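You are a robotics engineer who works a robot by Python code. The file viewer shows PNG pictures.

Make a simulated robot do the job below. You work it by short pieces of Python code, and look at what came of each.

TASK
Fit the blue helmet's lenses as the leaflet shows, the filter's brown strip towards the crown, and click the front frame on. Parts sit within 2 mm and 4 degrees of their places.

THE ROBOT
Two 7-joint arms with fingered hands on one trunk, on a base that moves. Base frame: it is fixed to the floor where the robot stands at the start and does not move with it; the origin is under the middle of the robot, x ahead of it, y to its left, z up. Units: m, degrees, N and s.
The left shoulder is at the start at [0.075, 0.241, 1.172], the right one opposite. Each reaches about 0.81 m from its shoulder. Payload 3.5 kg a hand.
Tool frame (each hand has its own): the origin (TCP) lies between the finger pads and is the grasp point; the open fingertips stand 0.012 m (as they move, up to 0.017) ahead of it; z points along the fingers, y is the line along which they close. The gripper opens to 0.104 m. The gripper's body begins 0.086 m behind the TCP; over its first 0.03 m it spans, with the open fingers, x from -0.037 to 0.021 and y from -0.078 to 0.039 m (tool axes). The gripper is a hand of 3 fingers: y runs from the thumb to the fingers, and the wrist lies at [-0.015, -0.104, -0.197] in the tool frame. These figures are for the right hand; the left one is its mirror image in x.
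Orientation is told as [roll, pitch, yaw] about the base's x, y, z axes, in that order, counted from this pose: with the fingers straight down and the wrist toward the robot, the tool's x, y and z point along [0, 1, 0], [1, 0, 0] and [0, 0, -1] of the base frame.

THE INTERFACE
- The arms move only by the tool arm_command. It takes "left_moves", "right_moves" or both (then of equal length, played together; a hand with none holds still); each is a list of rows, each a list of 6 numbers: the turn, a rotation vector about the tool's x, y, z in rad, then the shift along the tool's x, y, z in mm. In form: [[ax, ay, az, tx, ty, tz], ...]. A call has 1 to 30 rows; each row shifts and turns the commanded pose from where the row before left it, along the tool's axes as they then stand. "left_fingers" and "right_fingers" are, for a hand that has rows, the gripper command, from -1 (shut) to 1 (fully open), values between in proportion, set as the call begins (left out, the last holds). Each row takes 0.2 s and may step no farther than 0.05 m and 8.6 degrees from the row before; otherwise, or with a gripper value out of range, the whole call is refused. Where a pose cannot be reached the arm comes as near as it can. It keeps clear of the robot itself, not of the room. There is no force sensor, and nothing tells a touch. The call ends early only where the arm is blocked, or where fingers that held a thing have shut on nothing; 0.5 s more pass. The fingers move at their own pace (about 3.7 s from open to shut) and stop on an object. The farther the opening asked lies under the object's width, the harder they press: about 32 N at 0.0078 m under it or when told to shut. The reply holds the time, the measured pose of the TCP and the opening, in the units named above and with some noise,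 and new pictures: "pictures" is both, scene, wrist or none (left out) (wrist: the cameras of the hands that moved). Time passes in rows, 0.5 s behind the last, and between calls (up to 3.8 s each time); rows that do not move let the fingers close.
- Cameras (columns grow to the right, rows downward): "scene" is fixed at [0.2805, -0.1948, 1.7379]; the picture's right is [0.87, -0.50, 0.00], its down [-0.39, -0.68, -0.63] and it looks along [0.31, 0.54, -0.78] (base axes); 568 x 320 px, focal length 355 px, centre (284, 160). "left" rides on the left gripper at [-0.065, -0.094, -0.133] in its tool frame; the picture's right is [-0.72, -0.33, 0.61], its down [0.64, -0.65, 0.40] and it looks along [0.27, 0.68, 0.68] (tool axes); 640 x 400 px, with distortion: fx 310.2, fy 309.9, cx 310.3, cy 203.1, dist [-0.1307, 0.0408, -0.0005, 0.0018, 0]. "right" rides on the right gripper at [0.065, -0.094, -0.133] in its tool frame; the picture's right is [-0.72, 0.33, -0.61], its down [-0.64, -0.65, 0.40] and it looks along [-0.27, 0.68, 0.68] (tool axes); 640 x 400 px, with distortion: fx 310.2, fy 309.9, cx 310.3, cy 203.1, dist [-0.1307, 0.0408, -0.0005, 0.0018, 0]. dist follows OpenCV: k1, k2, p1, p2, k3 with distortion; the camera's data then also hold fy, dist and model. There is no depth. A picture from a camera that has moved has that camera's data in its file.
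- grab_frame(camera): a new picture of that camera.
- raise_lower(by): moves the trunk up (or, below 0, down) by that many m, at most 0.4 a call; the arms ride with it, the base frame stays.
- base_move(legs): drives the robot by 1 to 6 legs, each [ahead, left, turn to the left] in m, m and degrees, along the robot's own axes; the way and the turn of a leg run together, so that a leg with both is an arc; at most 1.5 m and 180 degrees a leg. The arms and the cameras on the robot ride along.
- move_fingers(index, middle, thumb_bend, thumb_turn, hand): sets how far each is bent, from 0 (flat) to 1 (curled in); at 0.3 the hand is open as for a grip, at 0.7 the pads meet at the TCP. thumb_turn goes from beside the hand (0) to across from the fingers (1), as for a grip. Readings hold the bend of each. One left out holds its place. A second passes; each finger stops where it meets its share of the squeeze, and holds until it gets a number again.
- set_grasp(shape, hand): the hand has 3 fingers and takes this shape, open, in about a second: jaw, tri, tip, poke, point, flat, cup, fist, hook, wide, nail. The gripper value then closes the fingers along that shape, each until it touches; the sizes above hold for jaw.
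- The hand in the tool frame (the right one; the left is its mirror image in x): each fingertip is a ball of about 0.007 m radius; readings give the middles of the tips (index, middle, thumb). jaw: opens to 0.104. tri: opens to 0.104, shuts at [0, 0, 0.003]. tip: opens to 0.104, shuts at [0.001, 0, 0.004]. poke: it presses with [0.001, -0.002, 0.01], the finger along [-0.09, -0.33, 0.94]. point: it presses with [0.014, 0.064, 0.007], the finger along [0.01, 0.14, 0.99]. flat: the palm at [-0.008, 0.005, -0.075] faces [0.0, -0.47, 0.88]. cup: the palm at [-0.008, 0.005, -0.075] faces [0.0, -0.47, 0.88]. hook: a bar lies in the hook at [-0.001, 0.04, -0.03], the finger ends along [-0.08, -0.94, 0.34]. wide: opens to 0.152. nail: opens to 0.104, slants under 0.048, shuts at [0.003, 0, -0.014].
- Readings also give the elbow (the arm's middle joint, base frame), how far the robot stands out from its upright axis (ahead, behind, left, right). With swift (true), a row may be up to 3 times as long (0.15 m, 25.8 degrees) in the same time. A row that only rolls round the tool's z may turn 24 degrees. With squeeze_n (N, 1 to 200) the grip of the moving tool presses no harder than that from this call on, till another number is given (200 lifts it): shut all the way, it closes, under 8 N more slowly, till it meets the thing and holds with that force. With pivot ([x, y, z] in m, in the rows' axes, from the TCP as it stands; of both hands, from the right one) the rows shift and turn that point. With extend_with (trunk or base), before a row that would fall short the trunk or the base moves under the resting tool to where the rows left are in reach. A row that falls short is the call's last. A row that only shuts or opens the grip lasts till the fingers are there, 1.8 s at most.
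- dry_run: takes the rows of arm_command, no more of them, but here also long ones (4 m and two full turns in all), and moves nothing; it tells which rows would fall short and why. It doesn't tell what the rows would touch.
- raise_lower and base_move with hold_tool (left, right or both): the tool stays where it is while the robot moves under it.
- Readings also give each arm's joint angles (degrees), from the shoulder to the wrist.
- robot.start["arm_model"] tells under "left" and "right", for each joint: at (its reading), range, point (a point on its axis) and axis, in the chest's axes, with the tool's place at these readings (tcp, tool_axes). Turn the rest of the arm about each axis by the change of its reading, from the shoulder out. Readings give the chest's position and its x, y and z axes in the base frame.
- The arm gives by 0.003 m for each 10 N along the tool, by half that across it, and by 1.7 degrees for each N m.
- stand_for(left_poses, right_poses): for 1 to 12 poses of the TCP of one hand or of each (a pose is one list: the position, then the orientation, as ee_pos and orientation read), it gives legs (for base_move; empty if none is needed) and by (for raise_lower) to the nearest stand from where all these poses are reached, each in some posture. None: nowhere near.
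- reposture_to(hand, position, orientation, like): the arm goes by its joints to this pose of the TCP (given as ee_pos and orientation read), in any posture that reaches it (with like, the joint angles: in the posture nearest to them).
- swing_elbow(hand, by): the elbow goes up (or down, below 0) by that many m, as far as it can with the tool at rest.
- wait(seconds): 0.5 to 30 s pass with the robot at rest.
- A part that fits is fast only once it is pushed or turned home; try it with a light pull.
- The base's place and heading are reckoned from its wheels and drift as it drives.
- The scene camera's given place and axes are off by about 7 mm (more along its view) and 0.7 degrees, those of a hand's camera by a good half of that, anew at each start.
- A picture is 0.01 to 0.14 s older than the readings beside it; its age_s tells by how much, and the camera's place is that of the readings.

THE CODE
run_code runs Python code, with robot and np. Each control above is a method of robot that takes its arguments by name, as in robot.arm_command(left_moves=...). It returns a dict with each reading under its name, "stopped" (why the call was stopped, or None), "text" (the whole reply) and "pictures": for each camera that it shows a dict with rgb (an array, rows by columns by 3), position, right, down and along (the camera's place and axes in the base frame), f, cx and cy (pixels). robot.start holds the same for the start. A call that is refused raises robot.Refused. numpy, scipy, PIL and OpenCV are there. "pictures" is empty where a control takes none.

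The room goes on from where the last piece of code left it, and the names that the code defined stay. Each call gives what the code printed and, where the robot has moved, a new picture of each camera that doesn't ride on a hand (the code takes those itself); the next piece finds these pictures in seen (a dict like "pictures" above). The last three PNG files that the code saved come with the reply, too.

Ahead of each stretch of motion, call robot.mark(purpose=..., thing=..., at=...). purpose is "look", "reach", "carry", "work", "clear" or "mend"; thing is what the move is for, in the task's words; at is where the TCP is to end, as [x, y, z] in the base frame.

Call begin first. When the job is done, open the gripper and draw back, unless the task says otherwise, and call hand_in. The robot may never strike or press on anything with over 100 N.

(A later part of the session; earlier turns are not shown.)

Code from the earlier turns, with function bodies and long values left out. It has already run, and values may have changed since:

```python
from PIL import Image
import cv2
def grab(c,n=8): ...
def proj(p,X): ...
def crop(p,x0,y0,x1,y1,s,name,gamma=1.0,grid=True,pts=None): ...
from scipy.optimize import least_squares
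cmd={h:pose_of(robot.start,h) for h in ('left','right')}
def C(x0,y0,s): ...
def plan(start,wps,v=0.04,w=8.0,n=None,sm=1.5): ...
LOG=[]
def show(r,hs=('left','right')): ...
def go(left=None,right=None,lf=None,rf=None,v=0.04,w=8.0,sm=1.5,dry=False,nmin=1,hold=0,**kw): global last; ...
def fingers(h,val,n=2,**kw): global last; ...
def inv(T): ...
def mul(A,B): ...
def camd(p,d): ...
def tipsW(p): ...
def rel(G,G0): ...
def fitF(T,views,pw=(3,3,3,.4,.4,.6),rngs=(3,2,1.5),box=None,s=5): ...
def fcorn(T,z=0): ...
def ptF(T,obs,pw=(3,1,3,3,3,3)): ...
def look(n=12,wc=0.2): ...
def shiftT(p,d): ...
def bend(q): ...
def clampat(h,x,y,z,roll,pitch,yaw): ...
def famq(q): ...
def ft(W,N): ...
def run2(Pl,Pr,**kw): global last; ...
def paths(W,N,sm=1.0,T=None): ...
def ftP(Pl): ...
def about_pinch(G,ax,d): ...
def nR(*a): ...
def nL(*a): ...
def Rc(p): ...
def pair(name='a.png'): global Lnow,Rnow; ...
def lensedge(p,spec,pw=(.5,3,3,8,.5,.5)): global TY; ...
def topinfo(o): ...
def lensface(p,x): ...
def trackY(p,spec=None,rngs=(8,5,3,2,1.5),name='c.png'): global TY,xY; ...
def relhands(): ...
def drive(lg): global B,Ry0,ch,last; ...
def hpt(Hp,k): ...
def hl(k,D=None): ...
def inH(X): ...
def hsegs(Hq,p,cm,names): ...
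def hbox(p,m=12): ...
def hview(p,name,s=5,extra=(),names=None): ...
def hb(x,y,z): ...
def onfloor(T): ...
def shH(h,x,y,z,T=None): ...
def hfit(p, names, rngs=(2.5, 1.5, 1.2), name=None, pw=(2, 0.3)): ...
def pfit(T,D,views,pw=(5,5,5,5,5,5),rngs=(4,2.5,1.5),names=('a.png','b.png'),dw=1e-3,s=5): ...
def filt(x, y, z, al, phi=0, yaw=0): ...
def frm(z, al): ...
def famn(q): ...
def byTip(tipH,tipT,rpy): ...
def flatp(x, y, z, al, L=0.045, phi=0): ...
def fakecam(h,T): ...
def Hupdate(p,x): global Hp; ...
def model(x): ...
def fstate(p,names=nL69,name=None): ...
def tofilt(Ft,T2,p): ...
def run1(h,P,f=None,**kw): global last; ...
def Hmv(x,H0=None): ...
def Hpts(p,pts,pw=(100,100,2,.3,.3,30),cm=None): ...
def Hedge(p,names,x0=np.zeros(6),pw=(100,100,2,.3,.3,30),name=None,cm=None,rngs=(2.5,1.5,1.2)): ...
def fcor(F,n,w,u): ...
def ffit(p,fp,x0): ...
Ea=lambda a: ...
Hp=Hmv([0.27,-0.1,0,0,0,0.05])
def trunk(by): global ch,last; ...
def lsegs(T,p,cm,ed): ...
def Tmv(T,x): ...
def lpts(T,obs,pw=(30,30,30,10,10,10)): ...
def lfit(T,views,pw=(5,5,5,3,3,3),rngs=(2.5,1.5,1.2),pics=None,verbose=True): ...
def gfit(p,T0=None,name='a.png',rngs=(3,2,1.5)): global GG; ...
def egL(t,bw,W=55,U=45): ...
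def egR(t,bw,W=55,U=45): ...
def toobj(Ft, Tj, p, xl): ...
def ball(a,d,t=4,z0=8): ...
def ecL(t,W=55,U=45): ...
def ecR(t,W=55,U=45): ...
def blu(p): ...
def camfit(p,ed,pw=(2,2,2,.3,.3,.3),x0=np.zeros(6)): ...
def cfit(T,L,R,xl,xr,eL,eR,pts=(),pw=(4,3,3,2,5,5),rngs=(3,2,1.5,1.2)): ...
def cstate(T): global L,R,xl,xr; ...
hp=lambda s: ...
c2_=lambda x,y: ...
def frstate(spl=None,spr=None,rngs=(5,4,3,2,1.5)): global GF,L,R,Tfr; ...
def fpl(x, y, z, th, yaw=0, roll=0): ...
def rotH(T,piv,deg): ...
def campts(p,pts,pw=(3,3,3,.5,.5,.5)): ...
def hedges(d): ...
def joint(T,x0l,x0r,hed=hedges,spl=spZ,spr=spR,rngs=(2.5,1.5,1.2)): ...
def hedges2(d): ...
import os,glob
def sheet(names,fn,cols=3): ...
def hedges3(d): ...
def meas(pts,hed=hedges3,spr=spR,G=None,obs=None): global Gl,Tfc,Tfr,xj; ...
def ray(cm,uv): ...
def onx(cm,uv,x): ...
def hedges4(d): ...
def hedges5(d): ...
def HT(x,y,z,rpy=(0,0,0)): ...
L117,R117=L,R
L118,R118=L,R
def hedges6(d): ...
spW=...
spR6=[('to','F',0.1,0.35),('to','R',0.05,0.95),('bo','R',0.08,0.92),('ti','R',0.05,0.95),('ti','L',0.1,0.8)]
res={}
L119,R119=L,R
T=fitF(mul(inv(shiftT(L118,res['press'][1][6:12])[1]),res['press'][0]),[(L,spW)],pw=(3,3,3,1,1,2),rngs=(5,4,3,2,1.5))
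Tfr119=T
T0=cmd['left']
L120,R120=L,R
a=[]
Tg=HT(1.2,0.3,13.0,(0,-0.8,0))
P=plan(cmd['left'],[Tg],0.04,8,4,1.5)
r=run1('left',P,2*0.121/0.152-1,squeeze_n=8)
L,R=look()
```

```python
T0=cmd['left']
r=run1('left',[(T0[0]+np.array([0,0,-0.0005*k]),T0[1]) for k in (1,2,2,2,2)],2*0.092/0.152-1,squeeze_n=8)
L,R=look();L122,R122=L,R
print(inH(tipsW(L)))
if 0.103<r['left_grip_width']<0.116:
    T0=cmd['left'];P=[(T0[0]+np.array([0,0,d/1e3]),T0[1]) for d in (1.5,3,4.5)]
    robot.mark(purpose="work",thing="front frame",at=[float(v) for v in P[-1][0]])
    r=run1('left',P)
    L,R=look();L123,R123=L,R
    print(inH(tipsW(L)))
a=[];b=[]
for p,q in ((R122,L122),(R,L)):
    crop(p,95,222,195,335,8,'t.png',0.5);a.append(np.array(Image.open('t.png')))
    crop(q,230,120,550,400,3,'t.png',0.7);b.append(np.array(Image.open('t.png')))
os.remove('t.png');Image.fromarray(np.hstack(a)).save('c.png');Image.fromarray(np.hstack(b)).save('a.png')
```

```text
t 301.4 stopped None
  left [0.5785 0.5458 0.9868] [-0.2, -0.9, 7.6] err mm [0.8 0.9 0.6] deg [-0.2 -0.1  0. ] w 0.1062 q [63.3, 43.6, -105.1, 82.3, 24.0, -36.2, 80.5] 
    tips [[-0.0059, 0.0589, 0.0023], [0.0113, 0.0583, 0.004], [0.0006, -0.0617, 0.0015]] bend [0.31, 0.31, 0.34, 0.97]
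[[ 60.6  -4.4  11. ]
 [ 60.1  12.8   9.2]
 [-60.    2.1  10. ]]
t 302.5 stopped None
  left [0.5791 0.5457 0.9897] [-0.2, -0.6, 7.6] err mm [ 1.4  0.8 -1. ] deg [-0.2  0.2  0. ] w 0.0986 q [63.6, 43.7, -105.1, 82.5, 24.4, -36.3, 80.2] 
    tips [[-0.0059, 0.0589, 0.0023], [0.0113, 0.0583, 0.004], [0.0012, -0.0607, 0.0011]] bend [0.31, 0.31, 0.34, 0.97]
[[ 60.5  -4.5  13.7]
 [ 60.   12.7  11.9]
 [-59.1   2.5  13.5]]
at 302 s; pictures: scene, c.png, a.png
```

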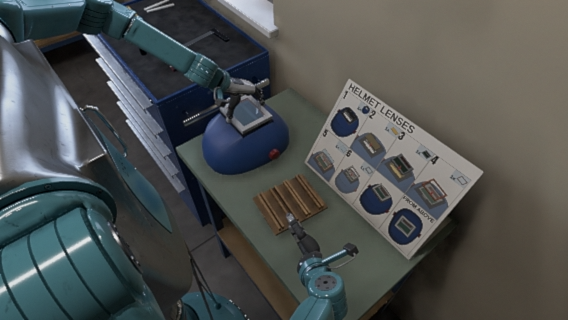

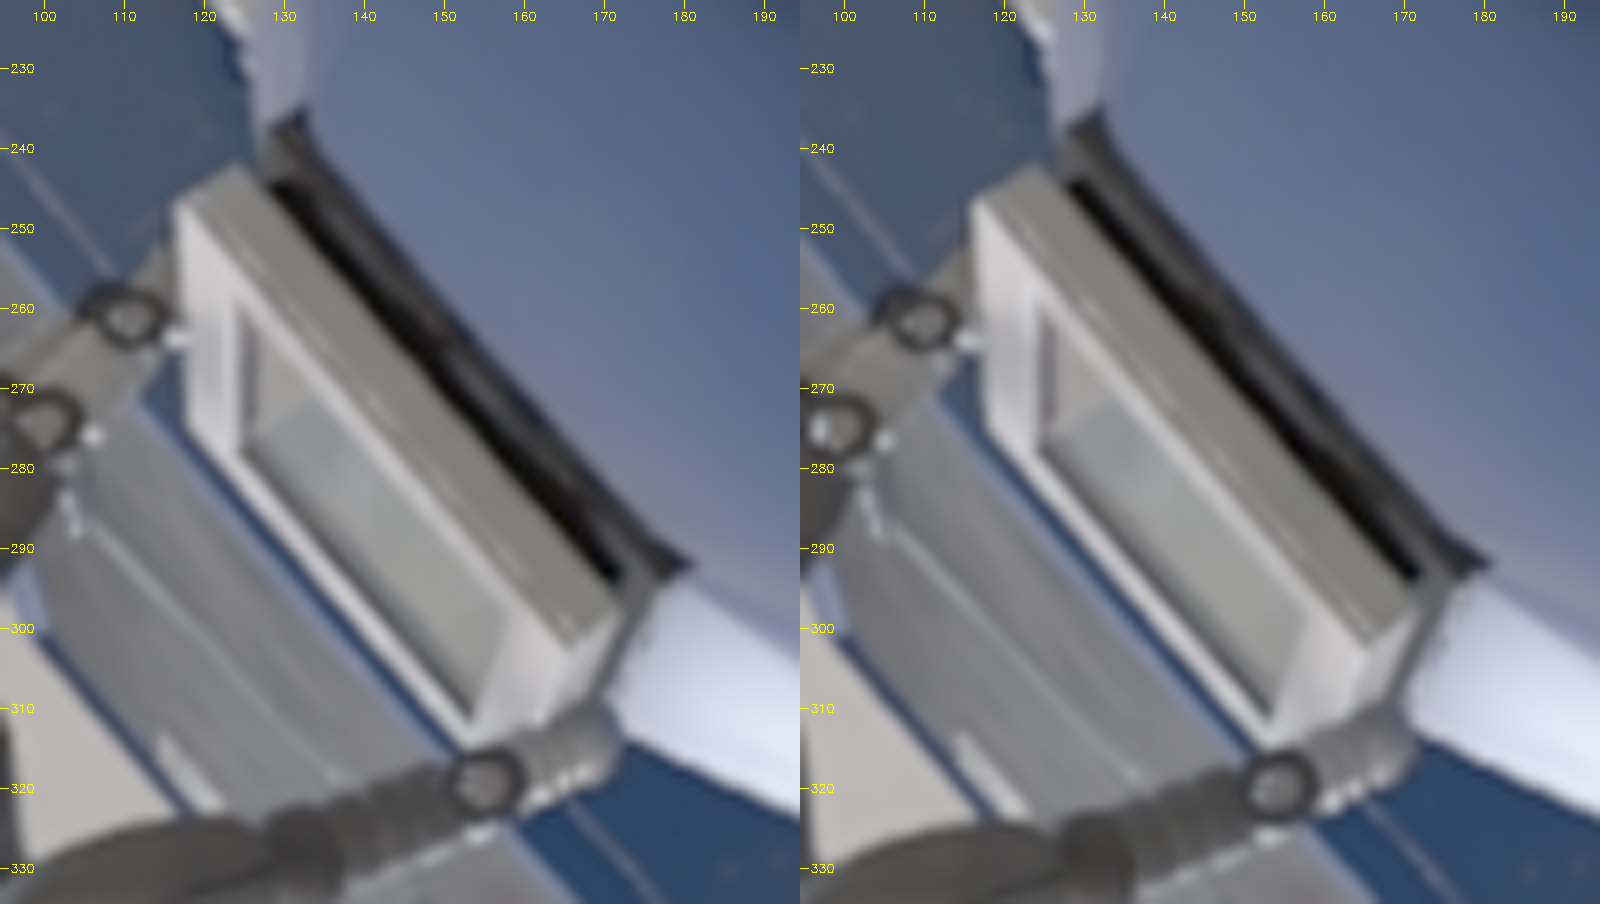

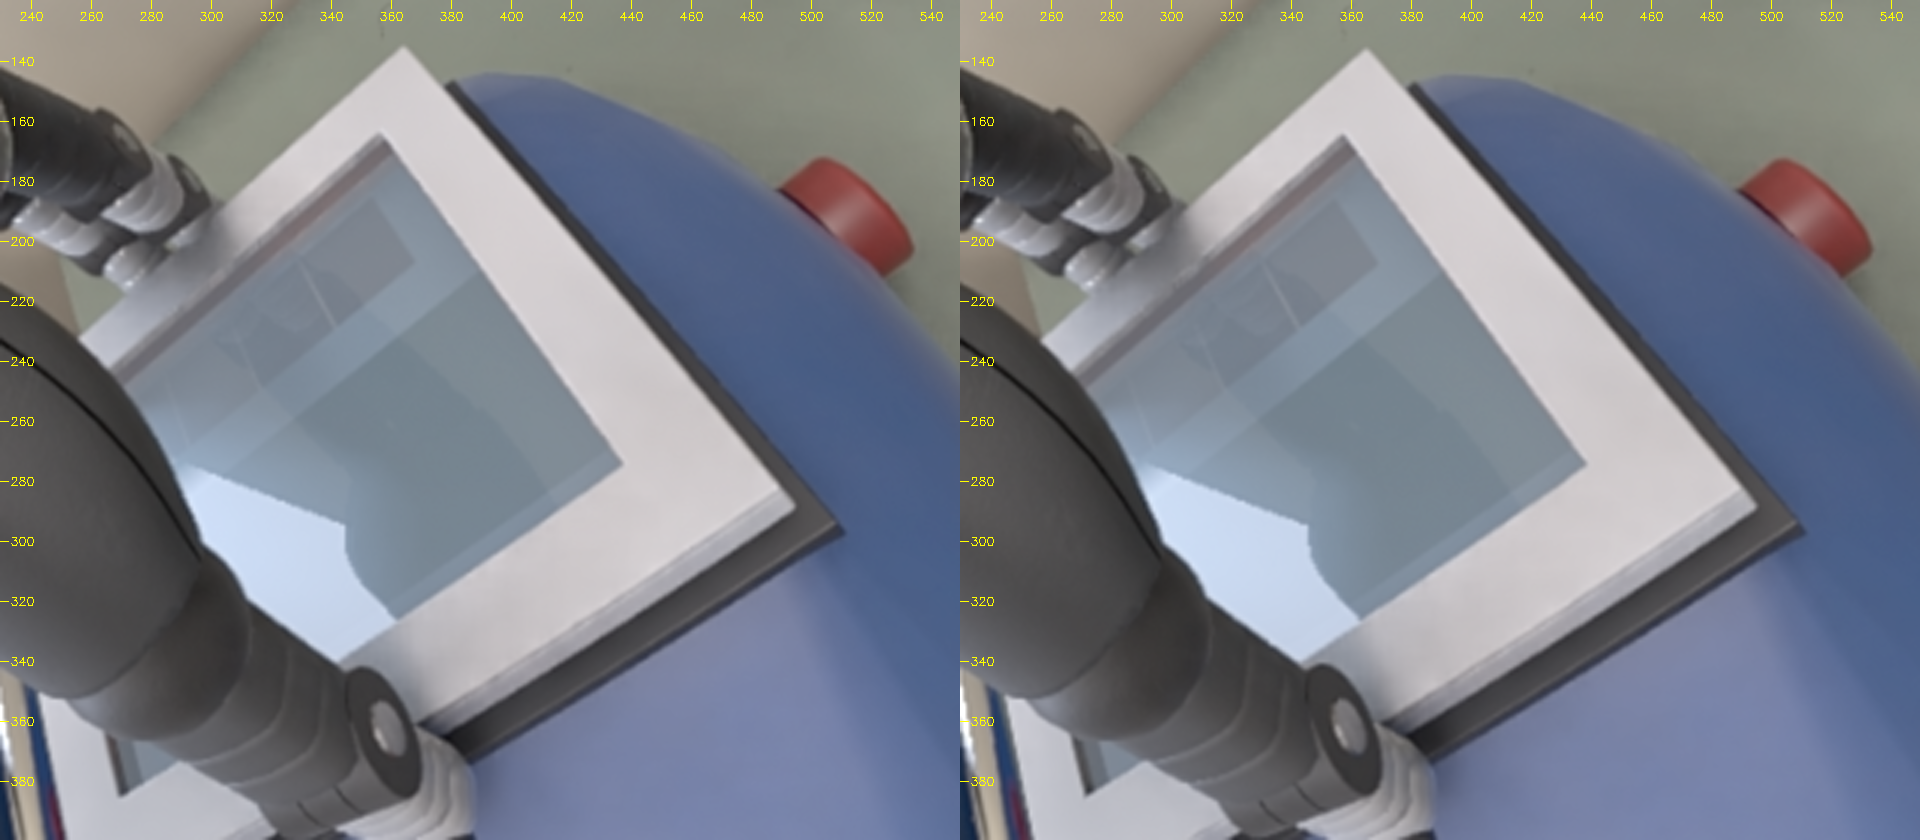

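```python
def reg(p,q,poly):
    g=lambda a:cv2.GaussianBlur((a['f32'] if 'f32' in a else a['rgb'].astype(np.float32)).mean(2).astype(np.float32),(0,0),0.7)
    A_,B_=g(p),g(q);m=np.zeros(A_.shape,np.uint8);cv2.fillPoly(m,[np.array(poly,np.int32)],1);ys,xs=np.nonzero(m)
    from scipy.ndimage import map_coordinates
    f=lambda x:x[2]*map_coordinates(B_.astype(float),[ys+x[1],xs+x[0]],order=3)+x[3]-A_[ys,xs]
    return least_squares(f,[0,0,1,0],loss='soft_l1',f_scale=3).x[:2].round(2)
RG={'frame':[(121,250),(126,246),(166,292),(162,298)],'flange':[(130,232),(136,232),(185,290),(181,293)],'knob':[(180,190),(215,190),(215,226),(180,226)],'cart':[(70,222),(100,205),(104,235),(84,245)],'thumb':[(120,322),(160,313),(162,324),(120,340)]}
for nm,(p,q) in {'rest->pressed,released':(R117,R120),'grip->pull':(R122,R123),'released->pull':(R120,R123)}.items():
    print(nm,{k:reg(p,q,v).tolist() for k,v in RG.items() if k!='thumb' or nm=='grip->pull'})
```

```text
rest->pressed,released {'frame': [-0.75, -2.5], 'flange': [0.06, -0.14], 'knob': [0.13, -0.02], 'cart': [0.08, -0.02]}
grip->pull {'frame': [-2.21, -2.36], 'flange': [-0.34, -0.15], 'knob': [-0.27, -0.18], 'cart': [0.03, 0.28], 'thumb': [-0.85, 0.47]}
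released->pull {'frame': [-1.11, -1.18], 'flange': [-0.39, -0.39], 'knob': [-0.38, -0.41], 'cart': [-0.05, 0.05]}
at 302 s; pictures: none, as the robot has not moved
```

```python
T1=cmd['left'];P=[(T1[0]+np.array([0,0,d/1e3]),T1[1]) for d in (1.5,3)]
robot.mark(purpose="work",thing="front frame",at=[float(v) for v in P[-1][0]])
r=run1('left',P)
L,R=look();L124,R124=L,R
print(inH(tipsW(L)))
dn=np.array([0.74,-0.67])
print({k:(reg(R122,R124,v).tolist(),round(float(reg(R122,R124,v)@dn),2)) for k,v in RG.items()})
a=[];b=[]
for p,q in ((R122,L122),(R,L)):
    crop(p,95,222,195,335,8,'t.png',0.5);a.append(np.array(Image.open('t.png')))
    crop(q,230,120,550,400,3,'t.png',0.7);b.append(np.array(Image.open('t.png')))
os.remove('t.png');Image.fromarray(np.hstack(a)).save('c.png');Image.fromarray(np.hstack(b)).save('a.png')
```

```text
t 303.2 stopped None
  left [0.5783 0.5444 0.9918] [-0.2, -0.8, 7.6] err mm [ 0.6 -0.5 -1.9] deg [-0.2 -0.   0. ] w 0.0987 q [65.0, 43.9, -106.9, 83.3, 24.2, -36.4, 81.7] 
    tips [[-0.0059, 0.0589, 0.0023], [0.0113, 0.0583, 0.004], [0.0, -0.0609, 0.0006]] bend [0.31, 0.3, 0.34, 0.97]
[[ 61.   -5.5  16.6]
 [ 60.4  11.7  14.8]
 [-58.8   0.4  16.5]]
{'frame': ([-2.72, -0.72], -1.53), 'flange': ([-1.34, 0.27], -1.17), 'knob': ([-2.11, -0.3], -1.36), 'cart': ([0.05, 0.31], -0.17), 'thumb': ([-2.59, 1.9], -3.19)}
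at 303 s; pictures: scene, c.png, a.png
```

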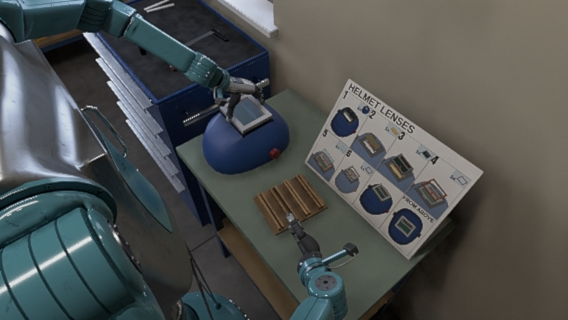

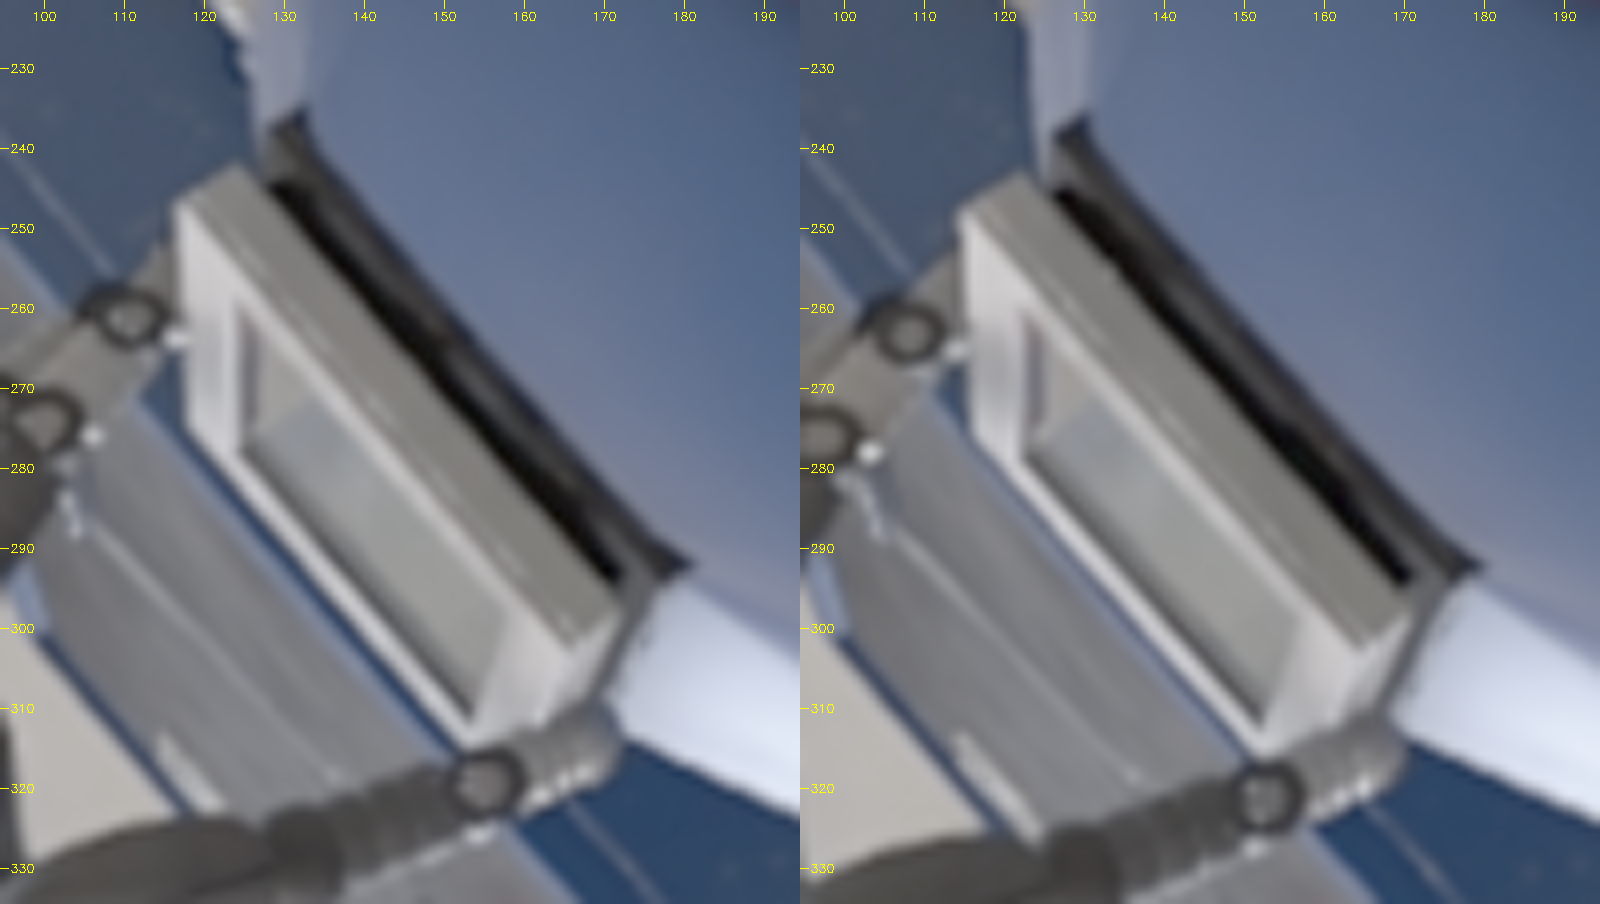

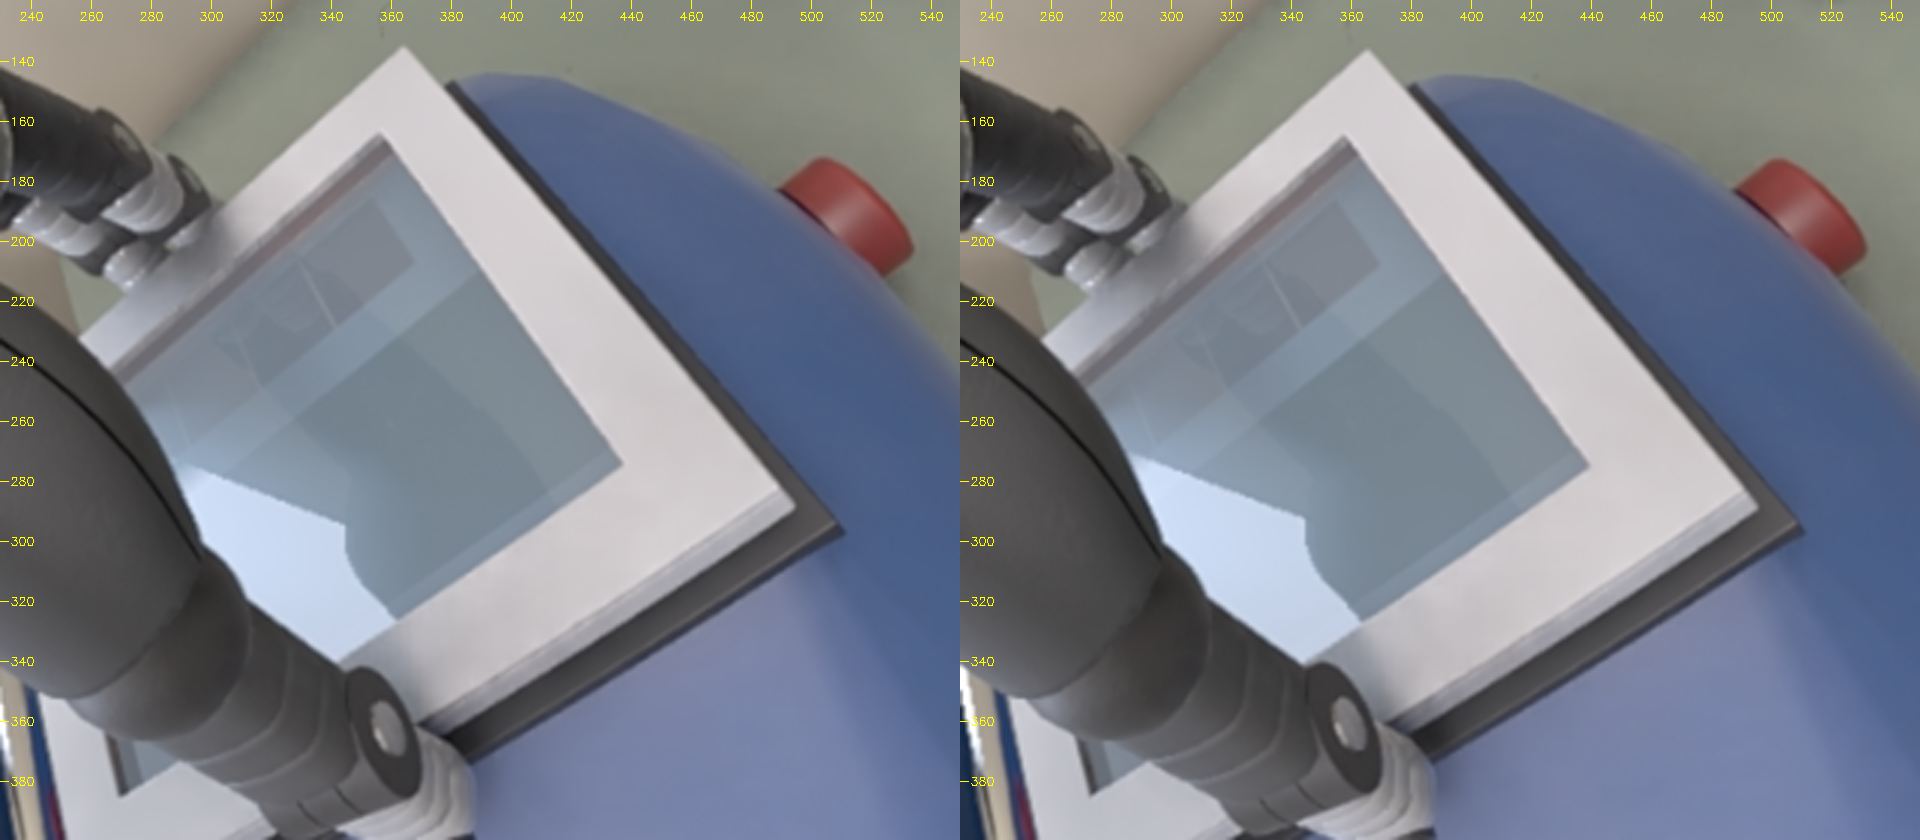

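```python
T1=cmd['left'];P=[(T1[0]+np.array([0,0,-d/1e3]),T1[1]) for d in (2.5,5,7)]
robot.mark(purpose="work",thing="front frame",at=[float(v) for v in P[-1][0]])
r=run1('left',P)
Wend=HT(-70,10,150,(0,-8,0))
robot.mark(purpose="clear",thing="front frame",at=[float(v) for v in Wend[0]])
r=fingers('left',2*0.130/0.152-1,2)
if r['left_grip_width']>0.114:
    r=go(left=[HT(1.2,0.3,45,(0,-0.8,0)),HT(-10,2,90,(0,-2,0)),Wend],v=0.025)
L,R=look();L125,R125=L,R
crop(L,0,0,640,400,2,'a.png',0.75)
a=[]
for p in (R117,R120,R125):
    crop(p,105,228,190,330,7,'t.png',0.5);a.append(np.array(Image.open('t.png')))
os.remove('t.png');Image.fromarray(np.hstack(a)).save('c.png')
S=grab('scene',12);crop(S,188,66,308,186,8,'b.png',0.8)
print({k:(reg(R120,R125,v).tolist(),round(float(reg(R120,R125,v)@dn),2)) for k,v in RG.items() if k!='thumb'})
```

```text
t 303.9 stopped None
  left [0.579  0.545  0.9884] [-0.2, -0.7, 7.6] err mm [1.3 0.1 1.7] deg [-0.2  0.1  0. ] w 0.1066 q [64.6, 43.3, -106.8, 82.3, 24.3, -35.9, 81.6] 
    tips [[-0.0059, 0.0576, 0.0017], [0.0113, 0.0583, 0.004], [0.0006, -0.0625, -0.0006]] bend [0.32, 0.31, 0.34, 0.97]
t 305.6 stopped None
  left [0.5789 0.5454 0.9875] [-0.2, -0.8, 7.6] err mm [1.2 0.5 0.8] deg [-0.2 -0.   0. ] w 0.1294 q [64.2, 43.4, -106.6, 82.3, 23.6, -35.9, 81.9] 
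    tips [[-0.0056, 0.0713, -0.0051], [0.011, 0.0705, -0.0042], [0.0003, -0.0731, -0.0058]] bend [0.23, 0.23, 0.0, 1.0]
9 rows t 307.8 stopped None
  left [0.506  0.5459 1.1237] [0.1, -8.4, 7.8] err mm [ 0.2  0.7 -0.5] deg [ 0.2 -0.4  0.2] w 0.129 q [73.2, 66.6, -104.3, 122.4, 17.4, -54.0, 84.4] 
    tips [[-0.0059, 0.0719, -0.0058], [0.011, 0.0722, -0.0039], [0.0003, -0.0731, -0.0058]] bend [0.22, 0.23, 0.0, 1.0]
{'frame': ([0.06, -0.05], 0.08), 'flange': ([-0.62, -0.52], -0.11), 'knob': ([-0.33, -0.62], 0.17), 'cart': ([-0.08, -0.03], -0.04)}
at 308 s; pictures: scene, a.png, c.png, b.png
```

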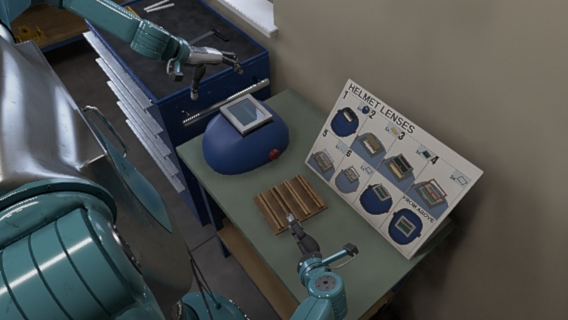

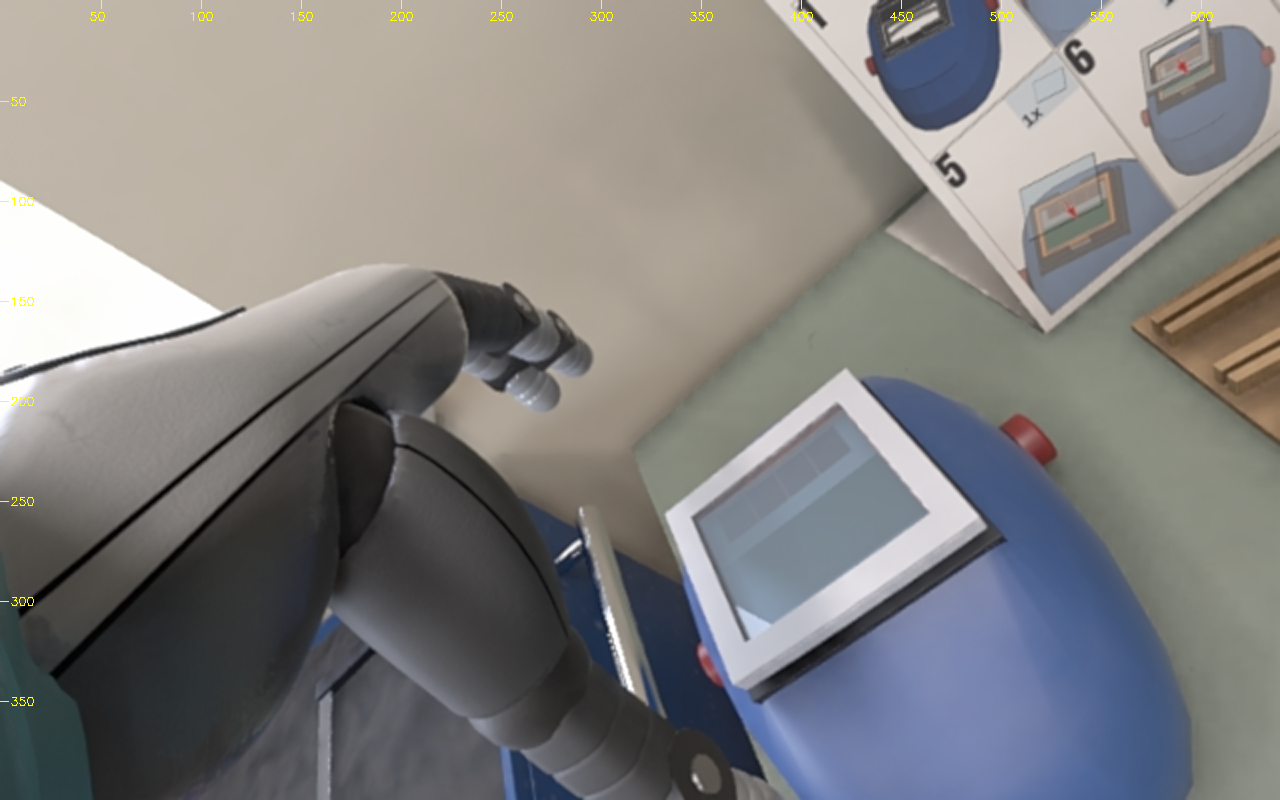

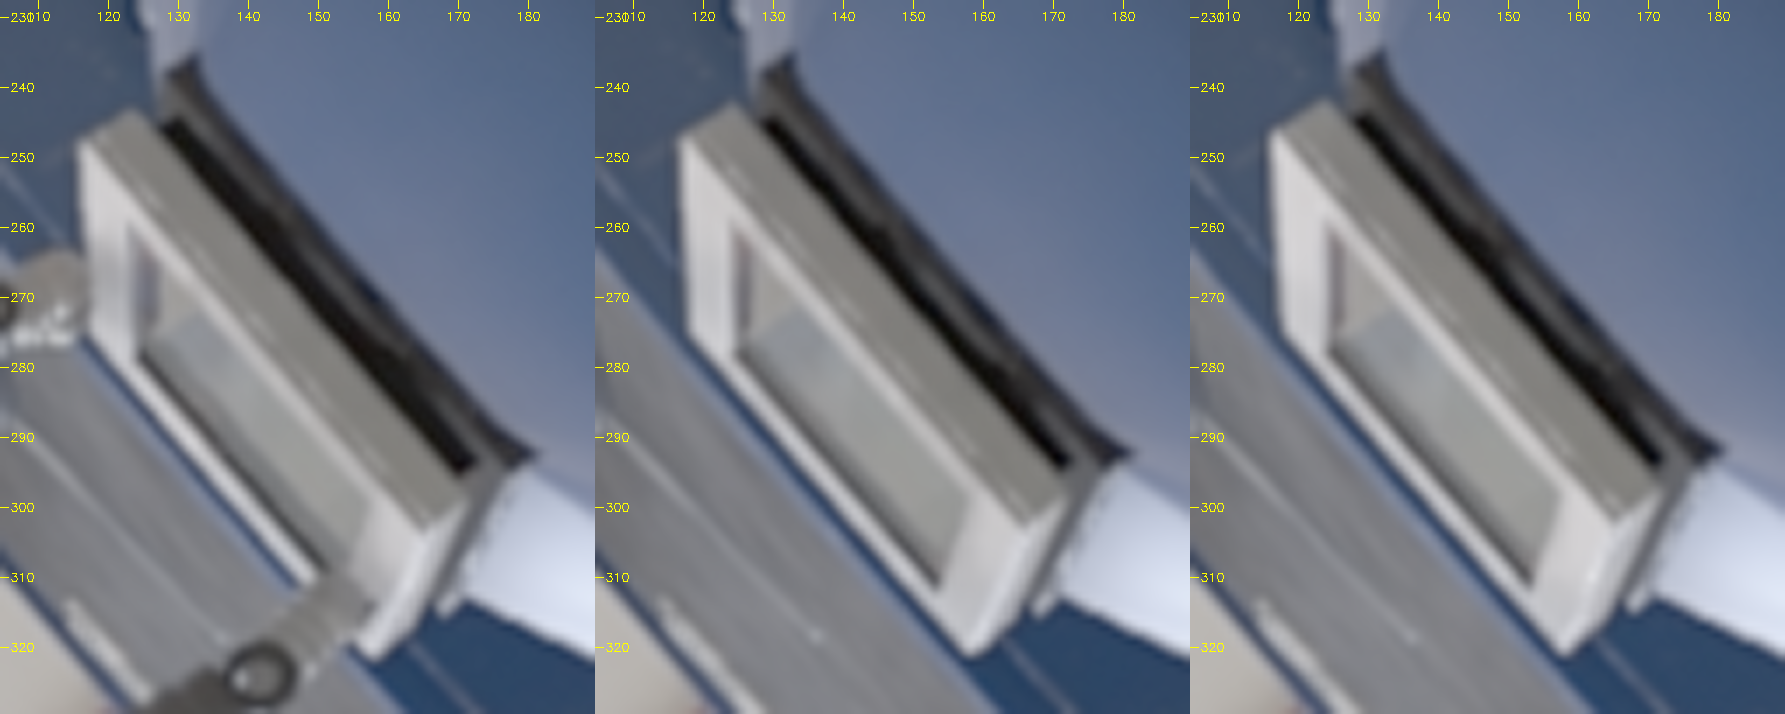

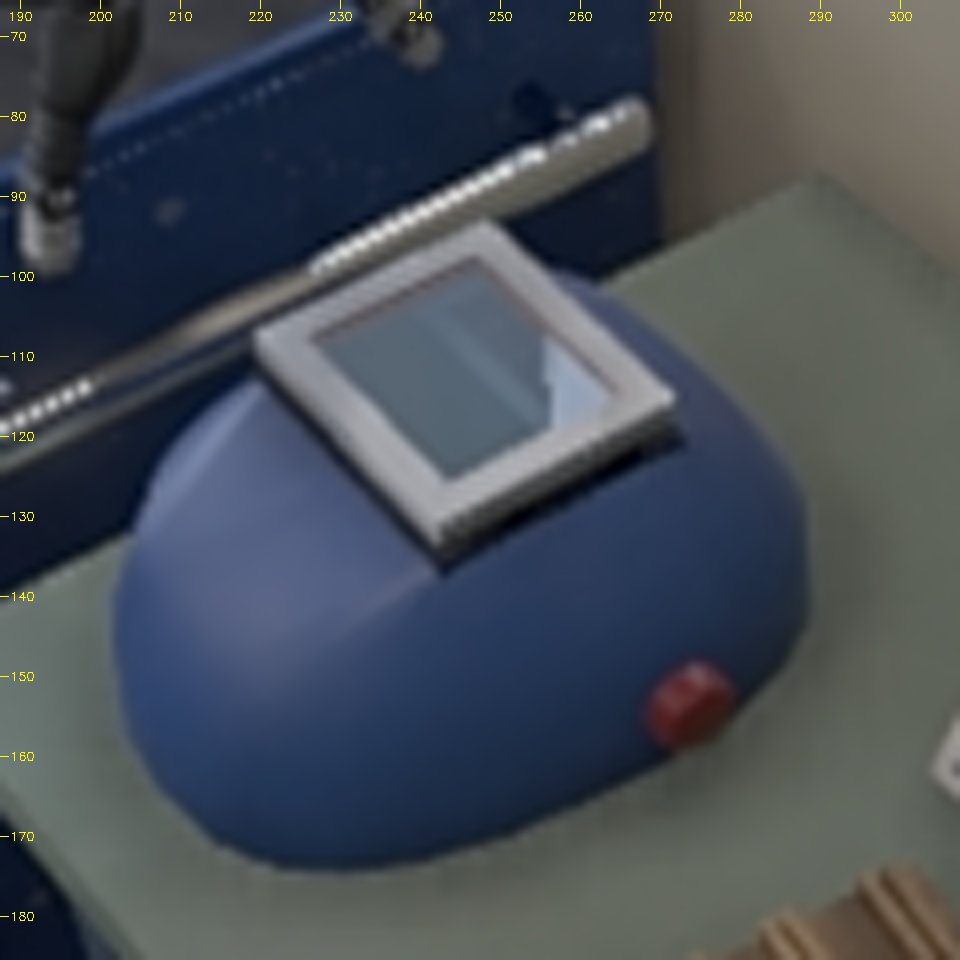

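```python
c2=C(0,0,2)
T=ptF(Tfr119,[(L,'FRo',c2(846,368)),(L,'FLo',c2(665,514)),(L,'NRi',c2(930,512)),(L,'NLi',c2(747,642)),(L,'FLi',c2(692,518)),(L,'FRi',c2(837,402))],pw=(3,3,3,1,1,3))
spA=[(k,s,0.05,0.95) for k in ('to','ti') for s in 'FRL']+[('ti','N',0.05,0.85)]
def hedges7(d):
    a=49.9+d[1];b=60+d[1];fa=56.7+d[2];fb=66.8+d[2]
    return [((40,-fb,0),(-52,-fb,0)),((-fa,-62,-2),(-fa,62,-2))],[((46,-b,0),(-46,-b,0)),((a,-b,0.5),(a,-b,3)),((-a,-b,0.5),(-a,-b,3)),((-fa,-55,0),(-fa,55,0))]
Tf_,xf_=joint(res['press'][0],np.zeros(6),res['before'][1][12:18],hedges7,spA,spR6,rngs=(2.2,1.5,1.2))
s0=robot.start['pictures']['scene'];a=[]
for p in (s0,S):
    crop(p,90,0,500,320,2,'t.png',0.8,grid=False);a.append(np.array(Image.open('t.png')))
os.remove('t.png');Image.fromarray(np.hstack(a)).save('c.png')
crop(L,320,170,520,365,5,'a.png',0.9)
```

```text
pt [ 1.63 -0.62 -1.77 -0.06  0.05  0.37] [-0.3  0.3  0.3  0.2  0.2  0.1 -0.2  0.1 -0.2 -0.2  0.2 -0.4]
LtoF:52/-0.19/0.05 LtoR:44/-0.20/0.00 LtoL:41/0.01/0.01 LtiF:42/0.21/0.14 LtiR:32/0.30/0.10 LtiL:30/0.02/0.02 LtiN:43/0.09/0.02 RtoF:3/0.03/0.02 RtoR:33/0.02/0.03 RboR:30/-0.38/0.04 RtiR:18/0.53/0.03 RtiL:16/-0.01/0.06 0:42/-0.00/0.10 1:69/0.01/0.10 0:30/0.00/0.15 1:3/0.09/0.00 2:3/-0.09/0.00 3:6/-0.04/0.14
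[ 0.54 -2.03  0.88 -0.17  0.32  0.04 -0.08 -1.37 -1.91  0.07 -0.01 -0.15  2.63  0.27 -5.07 -0.06  0.1  -0.16 -0.   -0.07 -0.02] [0.37 0.33 0.41 0.28 0.3  0.27]
[[ 56.9  63.1   6. ]
 [ 56.8 -65.9   6.4]
 [-52.2 -65.8   6.8]
 [-52.1  63.2   6.4]]
zyx [-0.08  0.18 -0.18]
at 308 s; pictures: b.png, c.png, a.png
```

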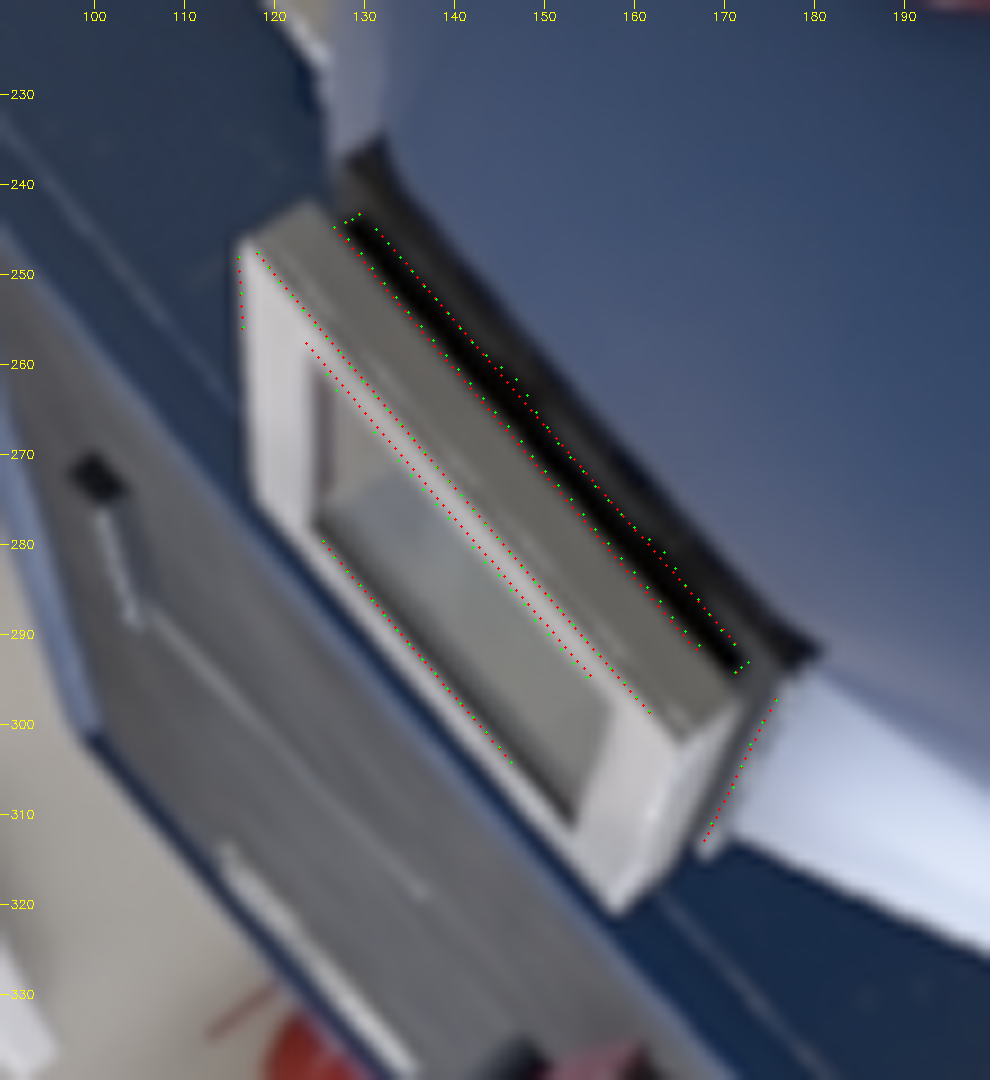

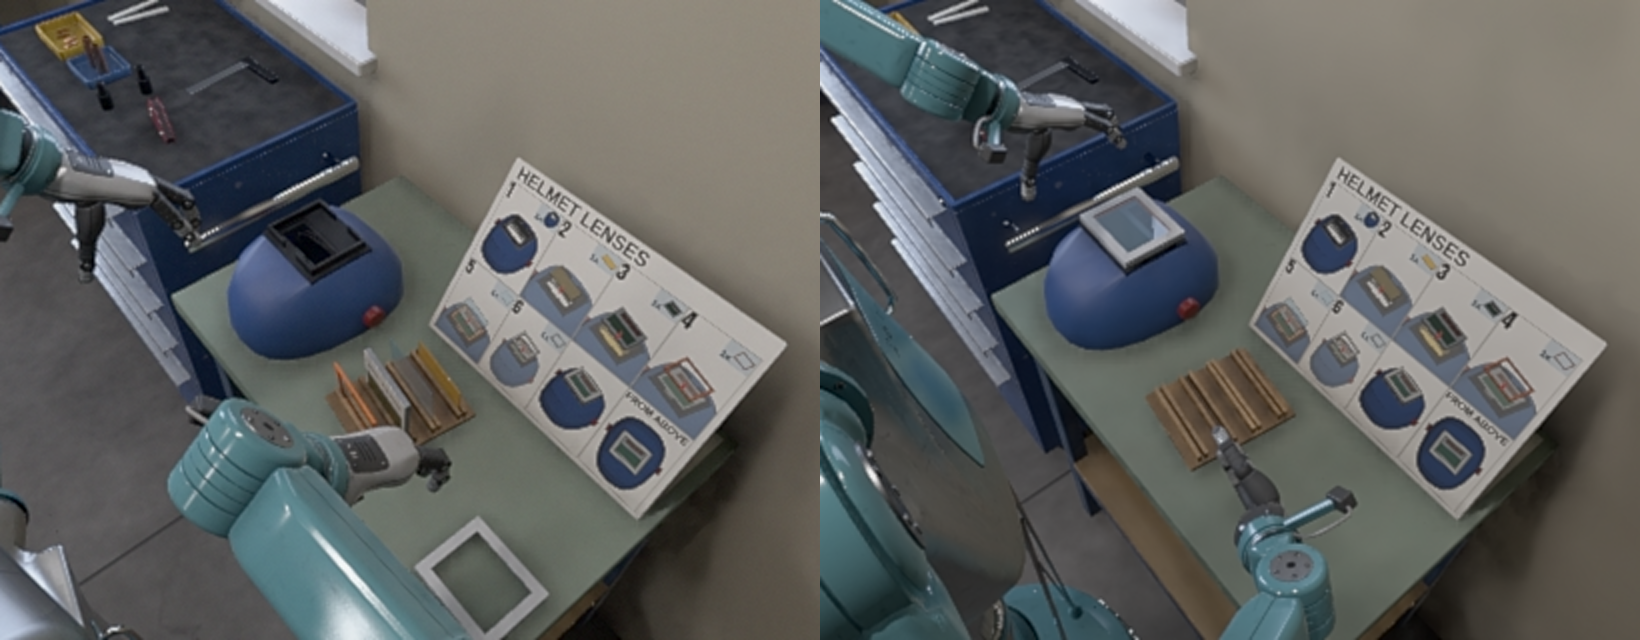

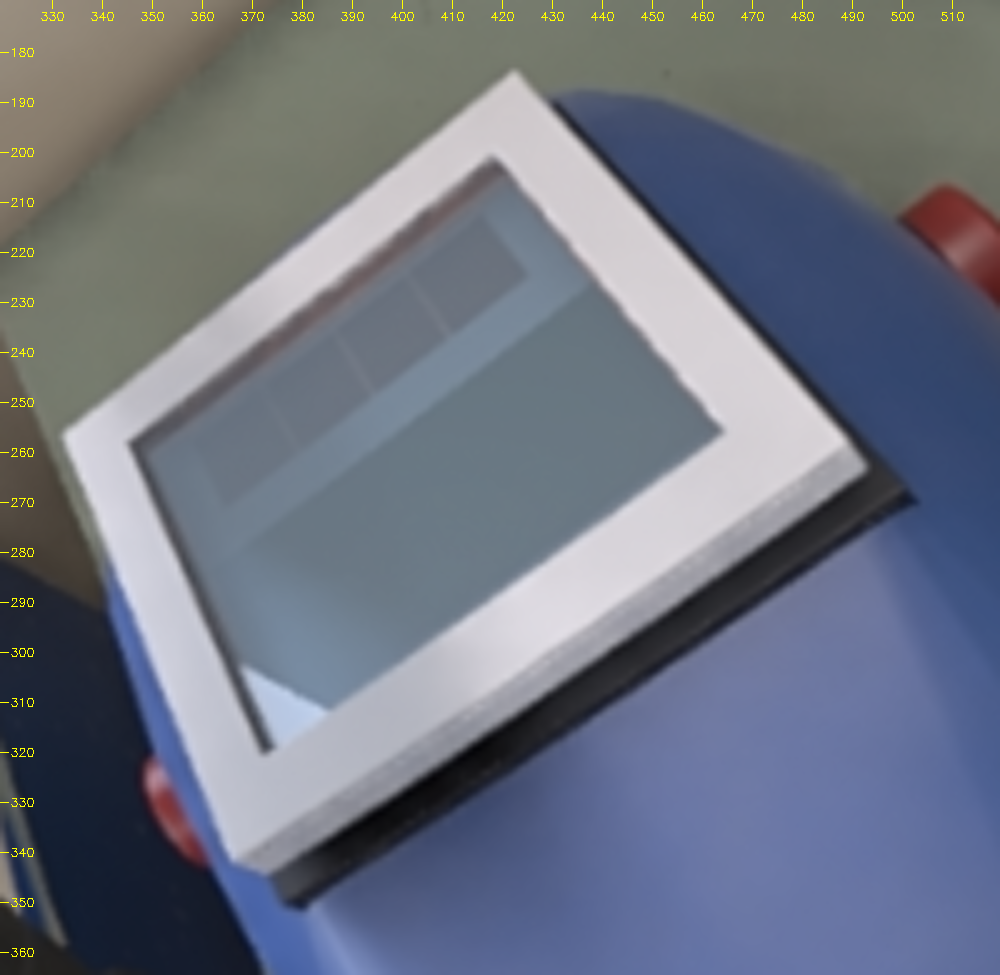

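```python
from scipy.ndimage import map_coordinates
crr=camd(R,xf_[12:18]);G_=R['f32'].mean(2).astype(float)
def prof(y,z,xs,ch=None):
    uv=proj(crr,Hp[0]+np.array([[x,y,z] for x in xs])/1e3@Hp[1].T);im=G_ if ch is None else R['f32'][...,ch].astype(float);return map_coordinates(im,[uv[:,1],uv[:,0]],order=3)
for nm,y,z in (('wall',-60,2.0),('skirt',-64.5,9),('skirt',-64.5,13)):
    o=[]
    for xs in (np.arange(44,62,.1),np.arange(-58,-44,.1)):
        p=prof(y,z,xs,0);o.append(round(float(xs[np.argmax(abs(np.gradient(p)))]),1))
    print(nm,z,o,'middle',round(np.mean(o),2))
crop(R,110,232,186,312,13,'a.png',0.6)
```

```text
wall 2.0 [50.0, -57.7] middle -3.85
skirt 9 [55.0, -56.5] middle -0.75
skirt 13 [55.0, -57.8] middle -1.4
at 308 s; pictures: a.png
```

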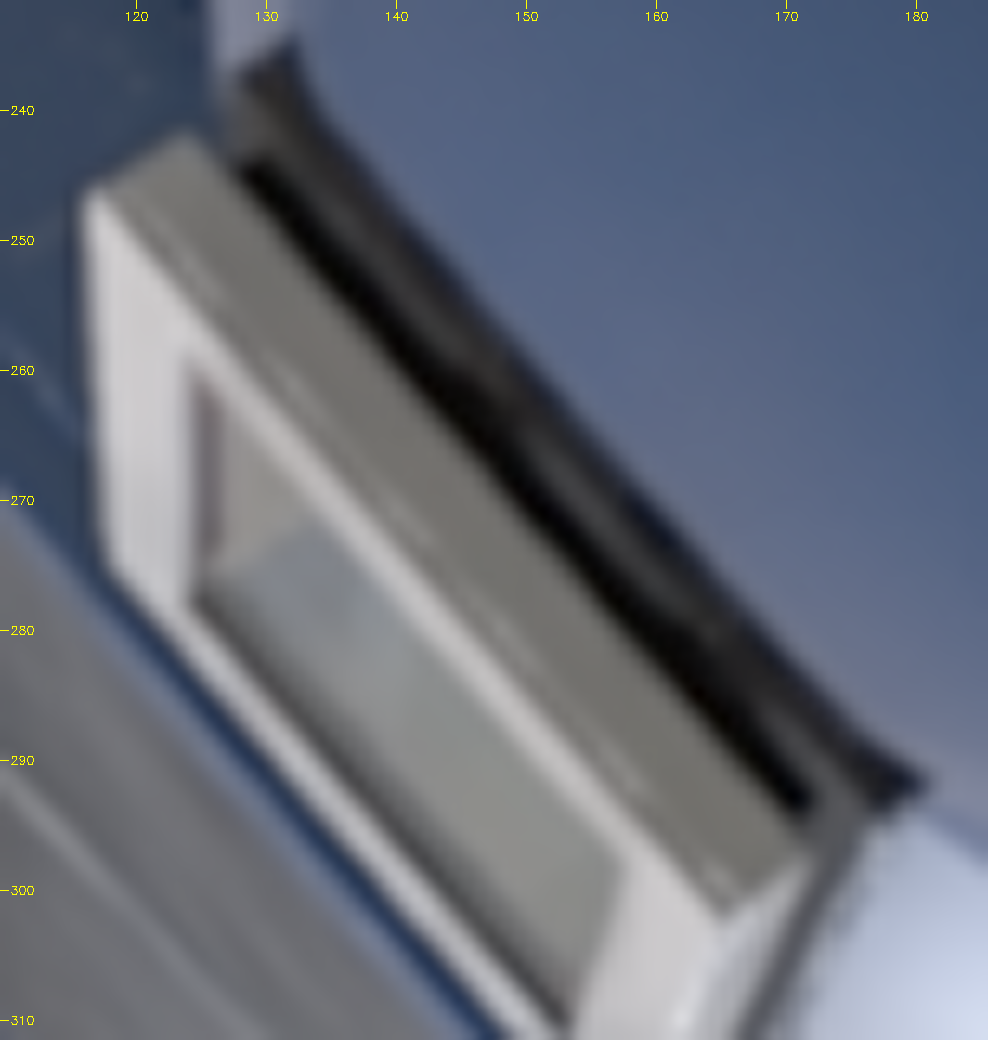

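Request:
hand_in()

```text
Handed in.
```

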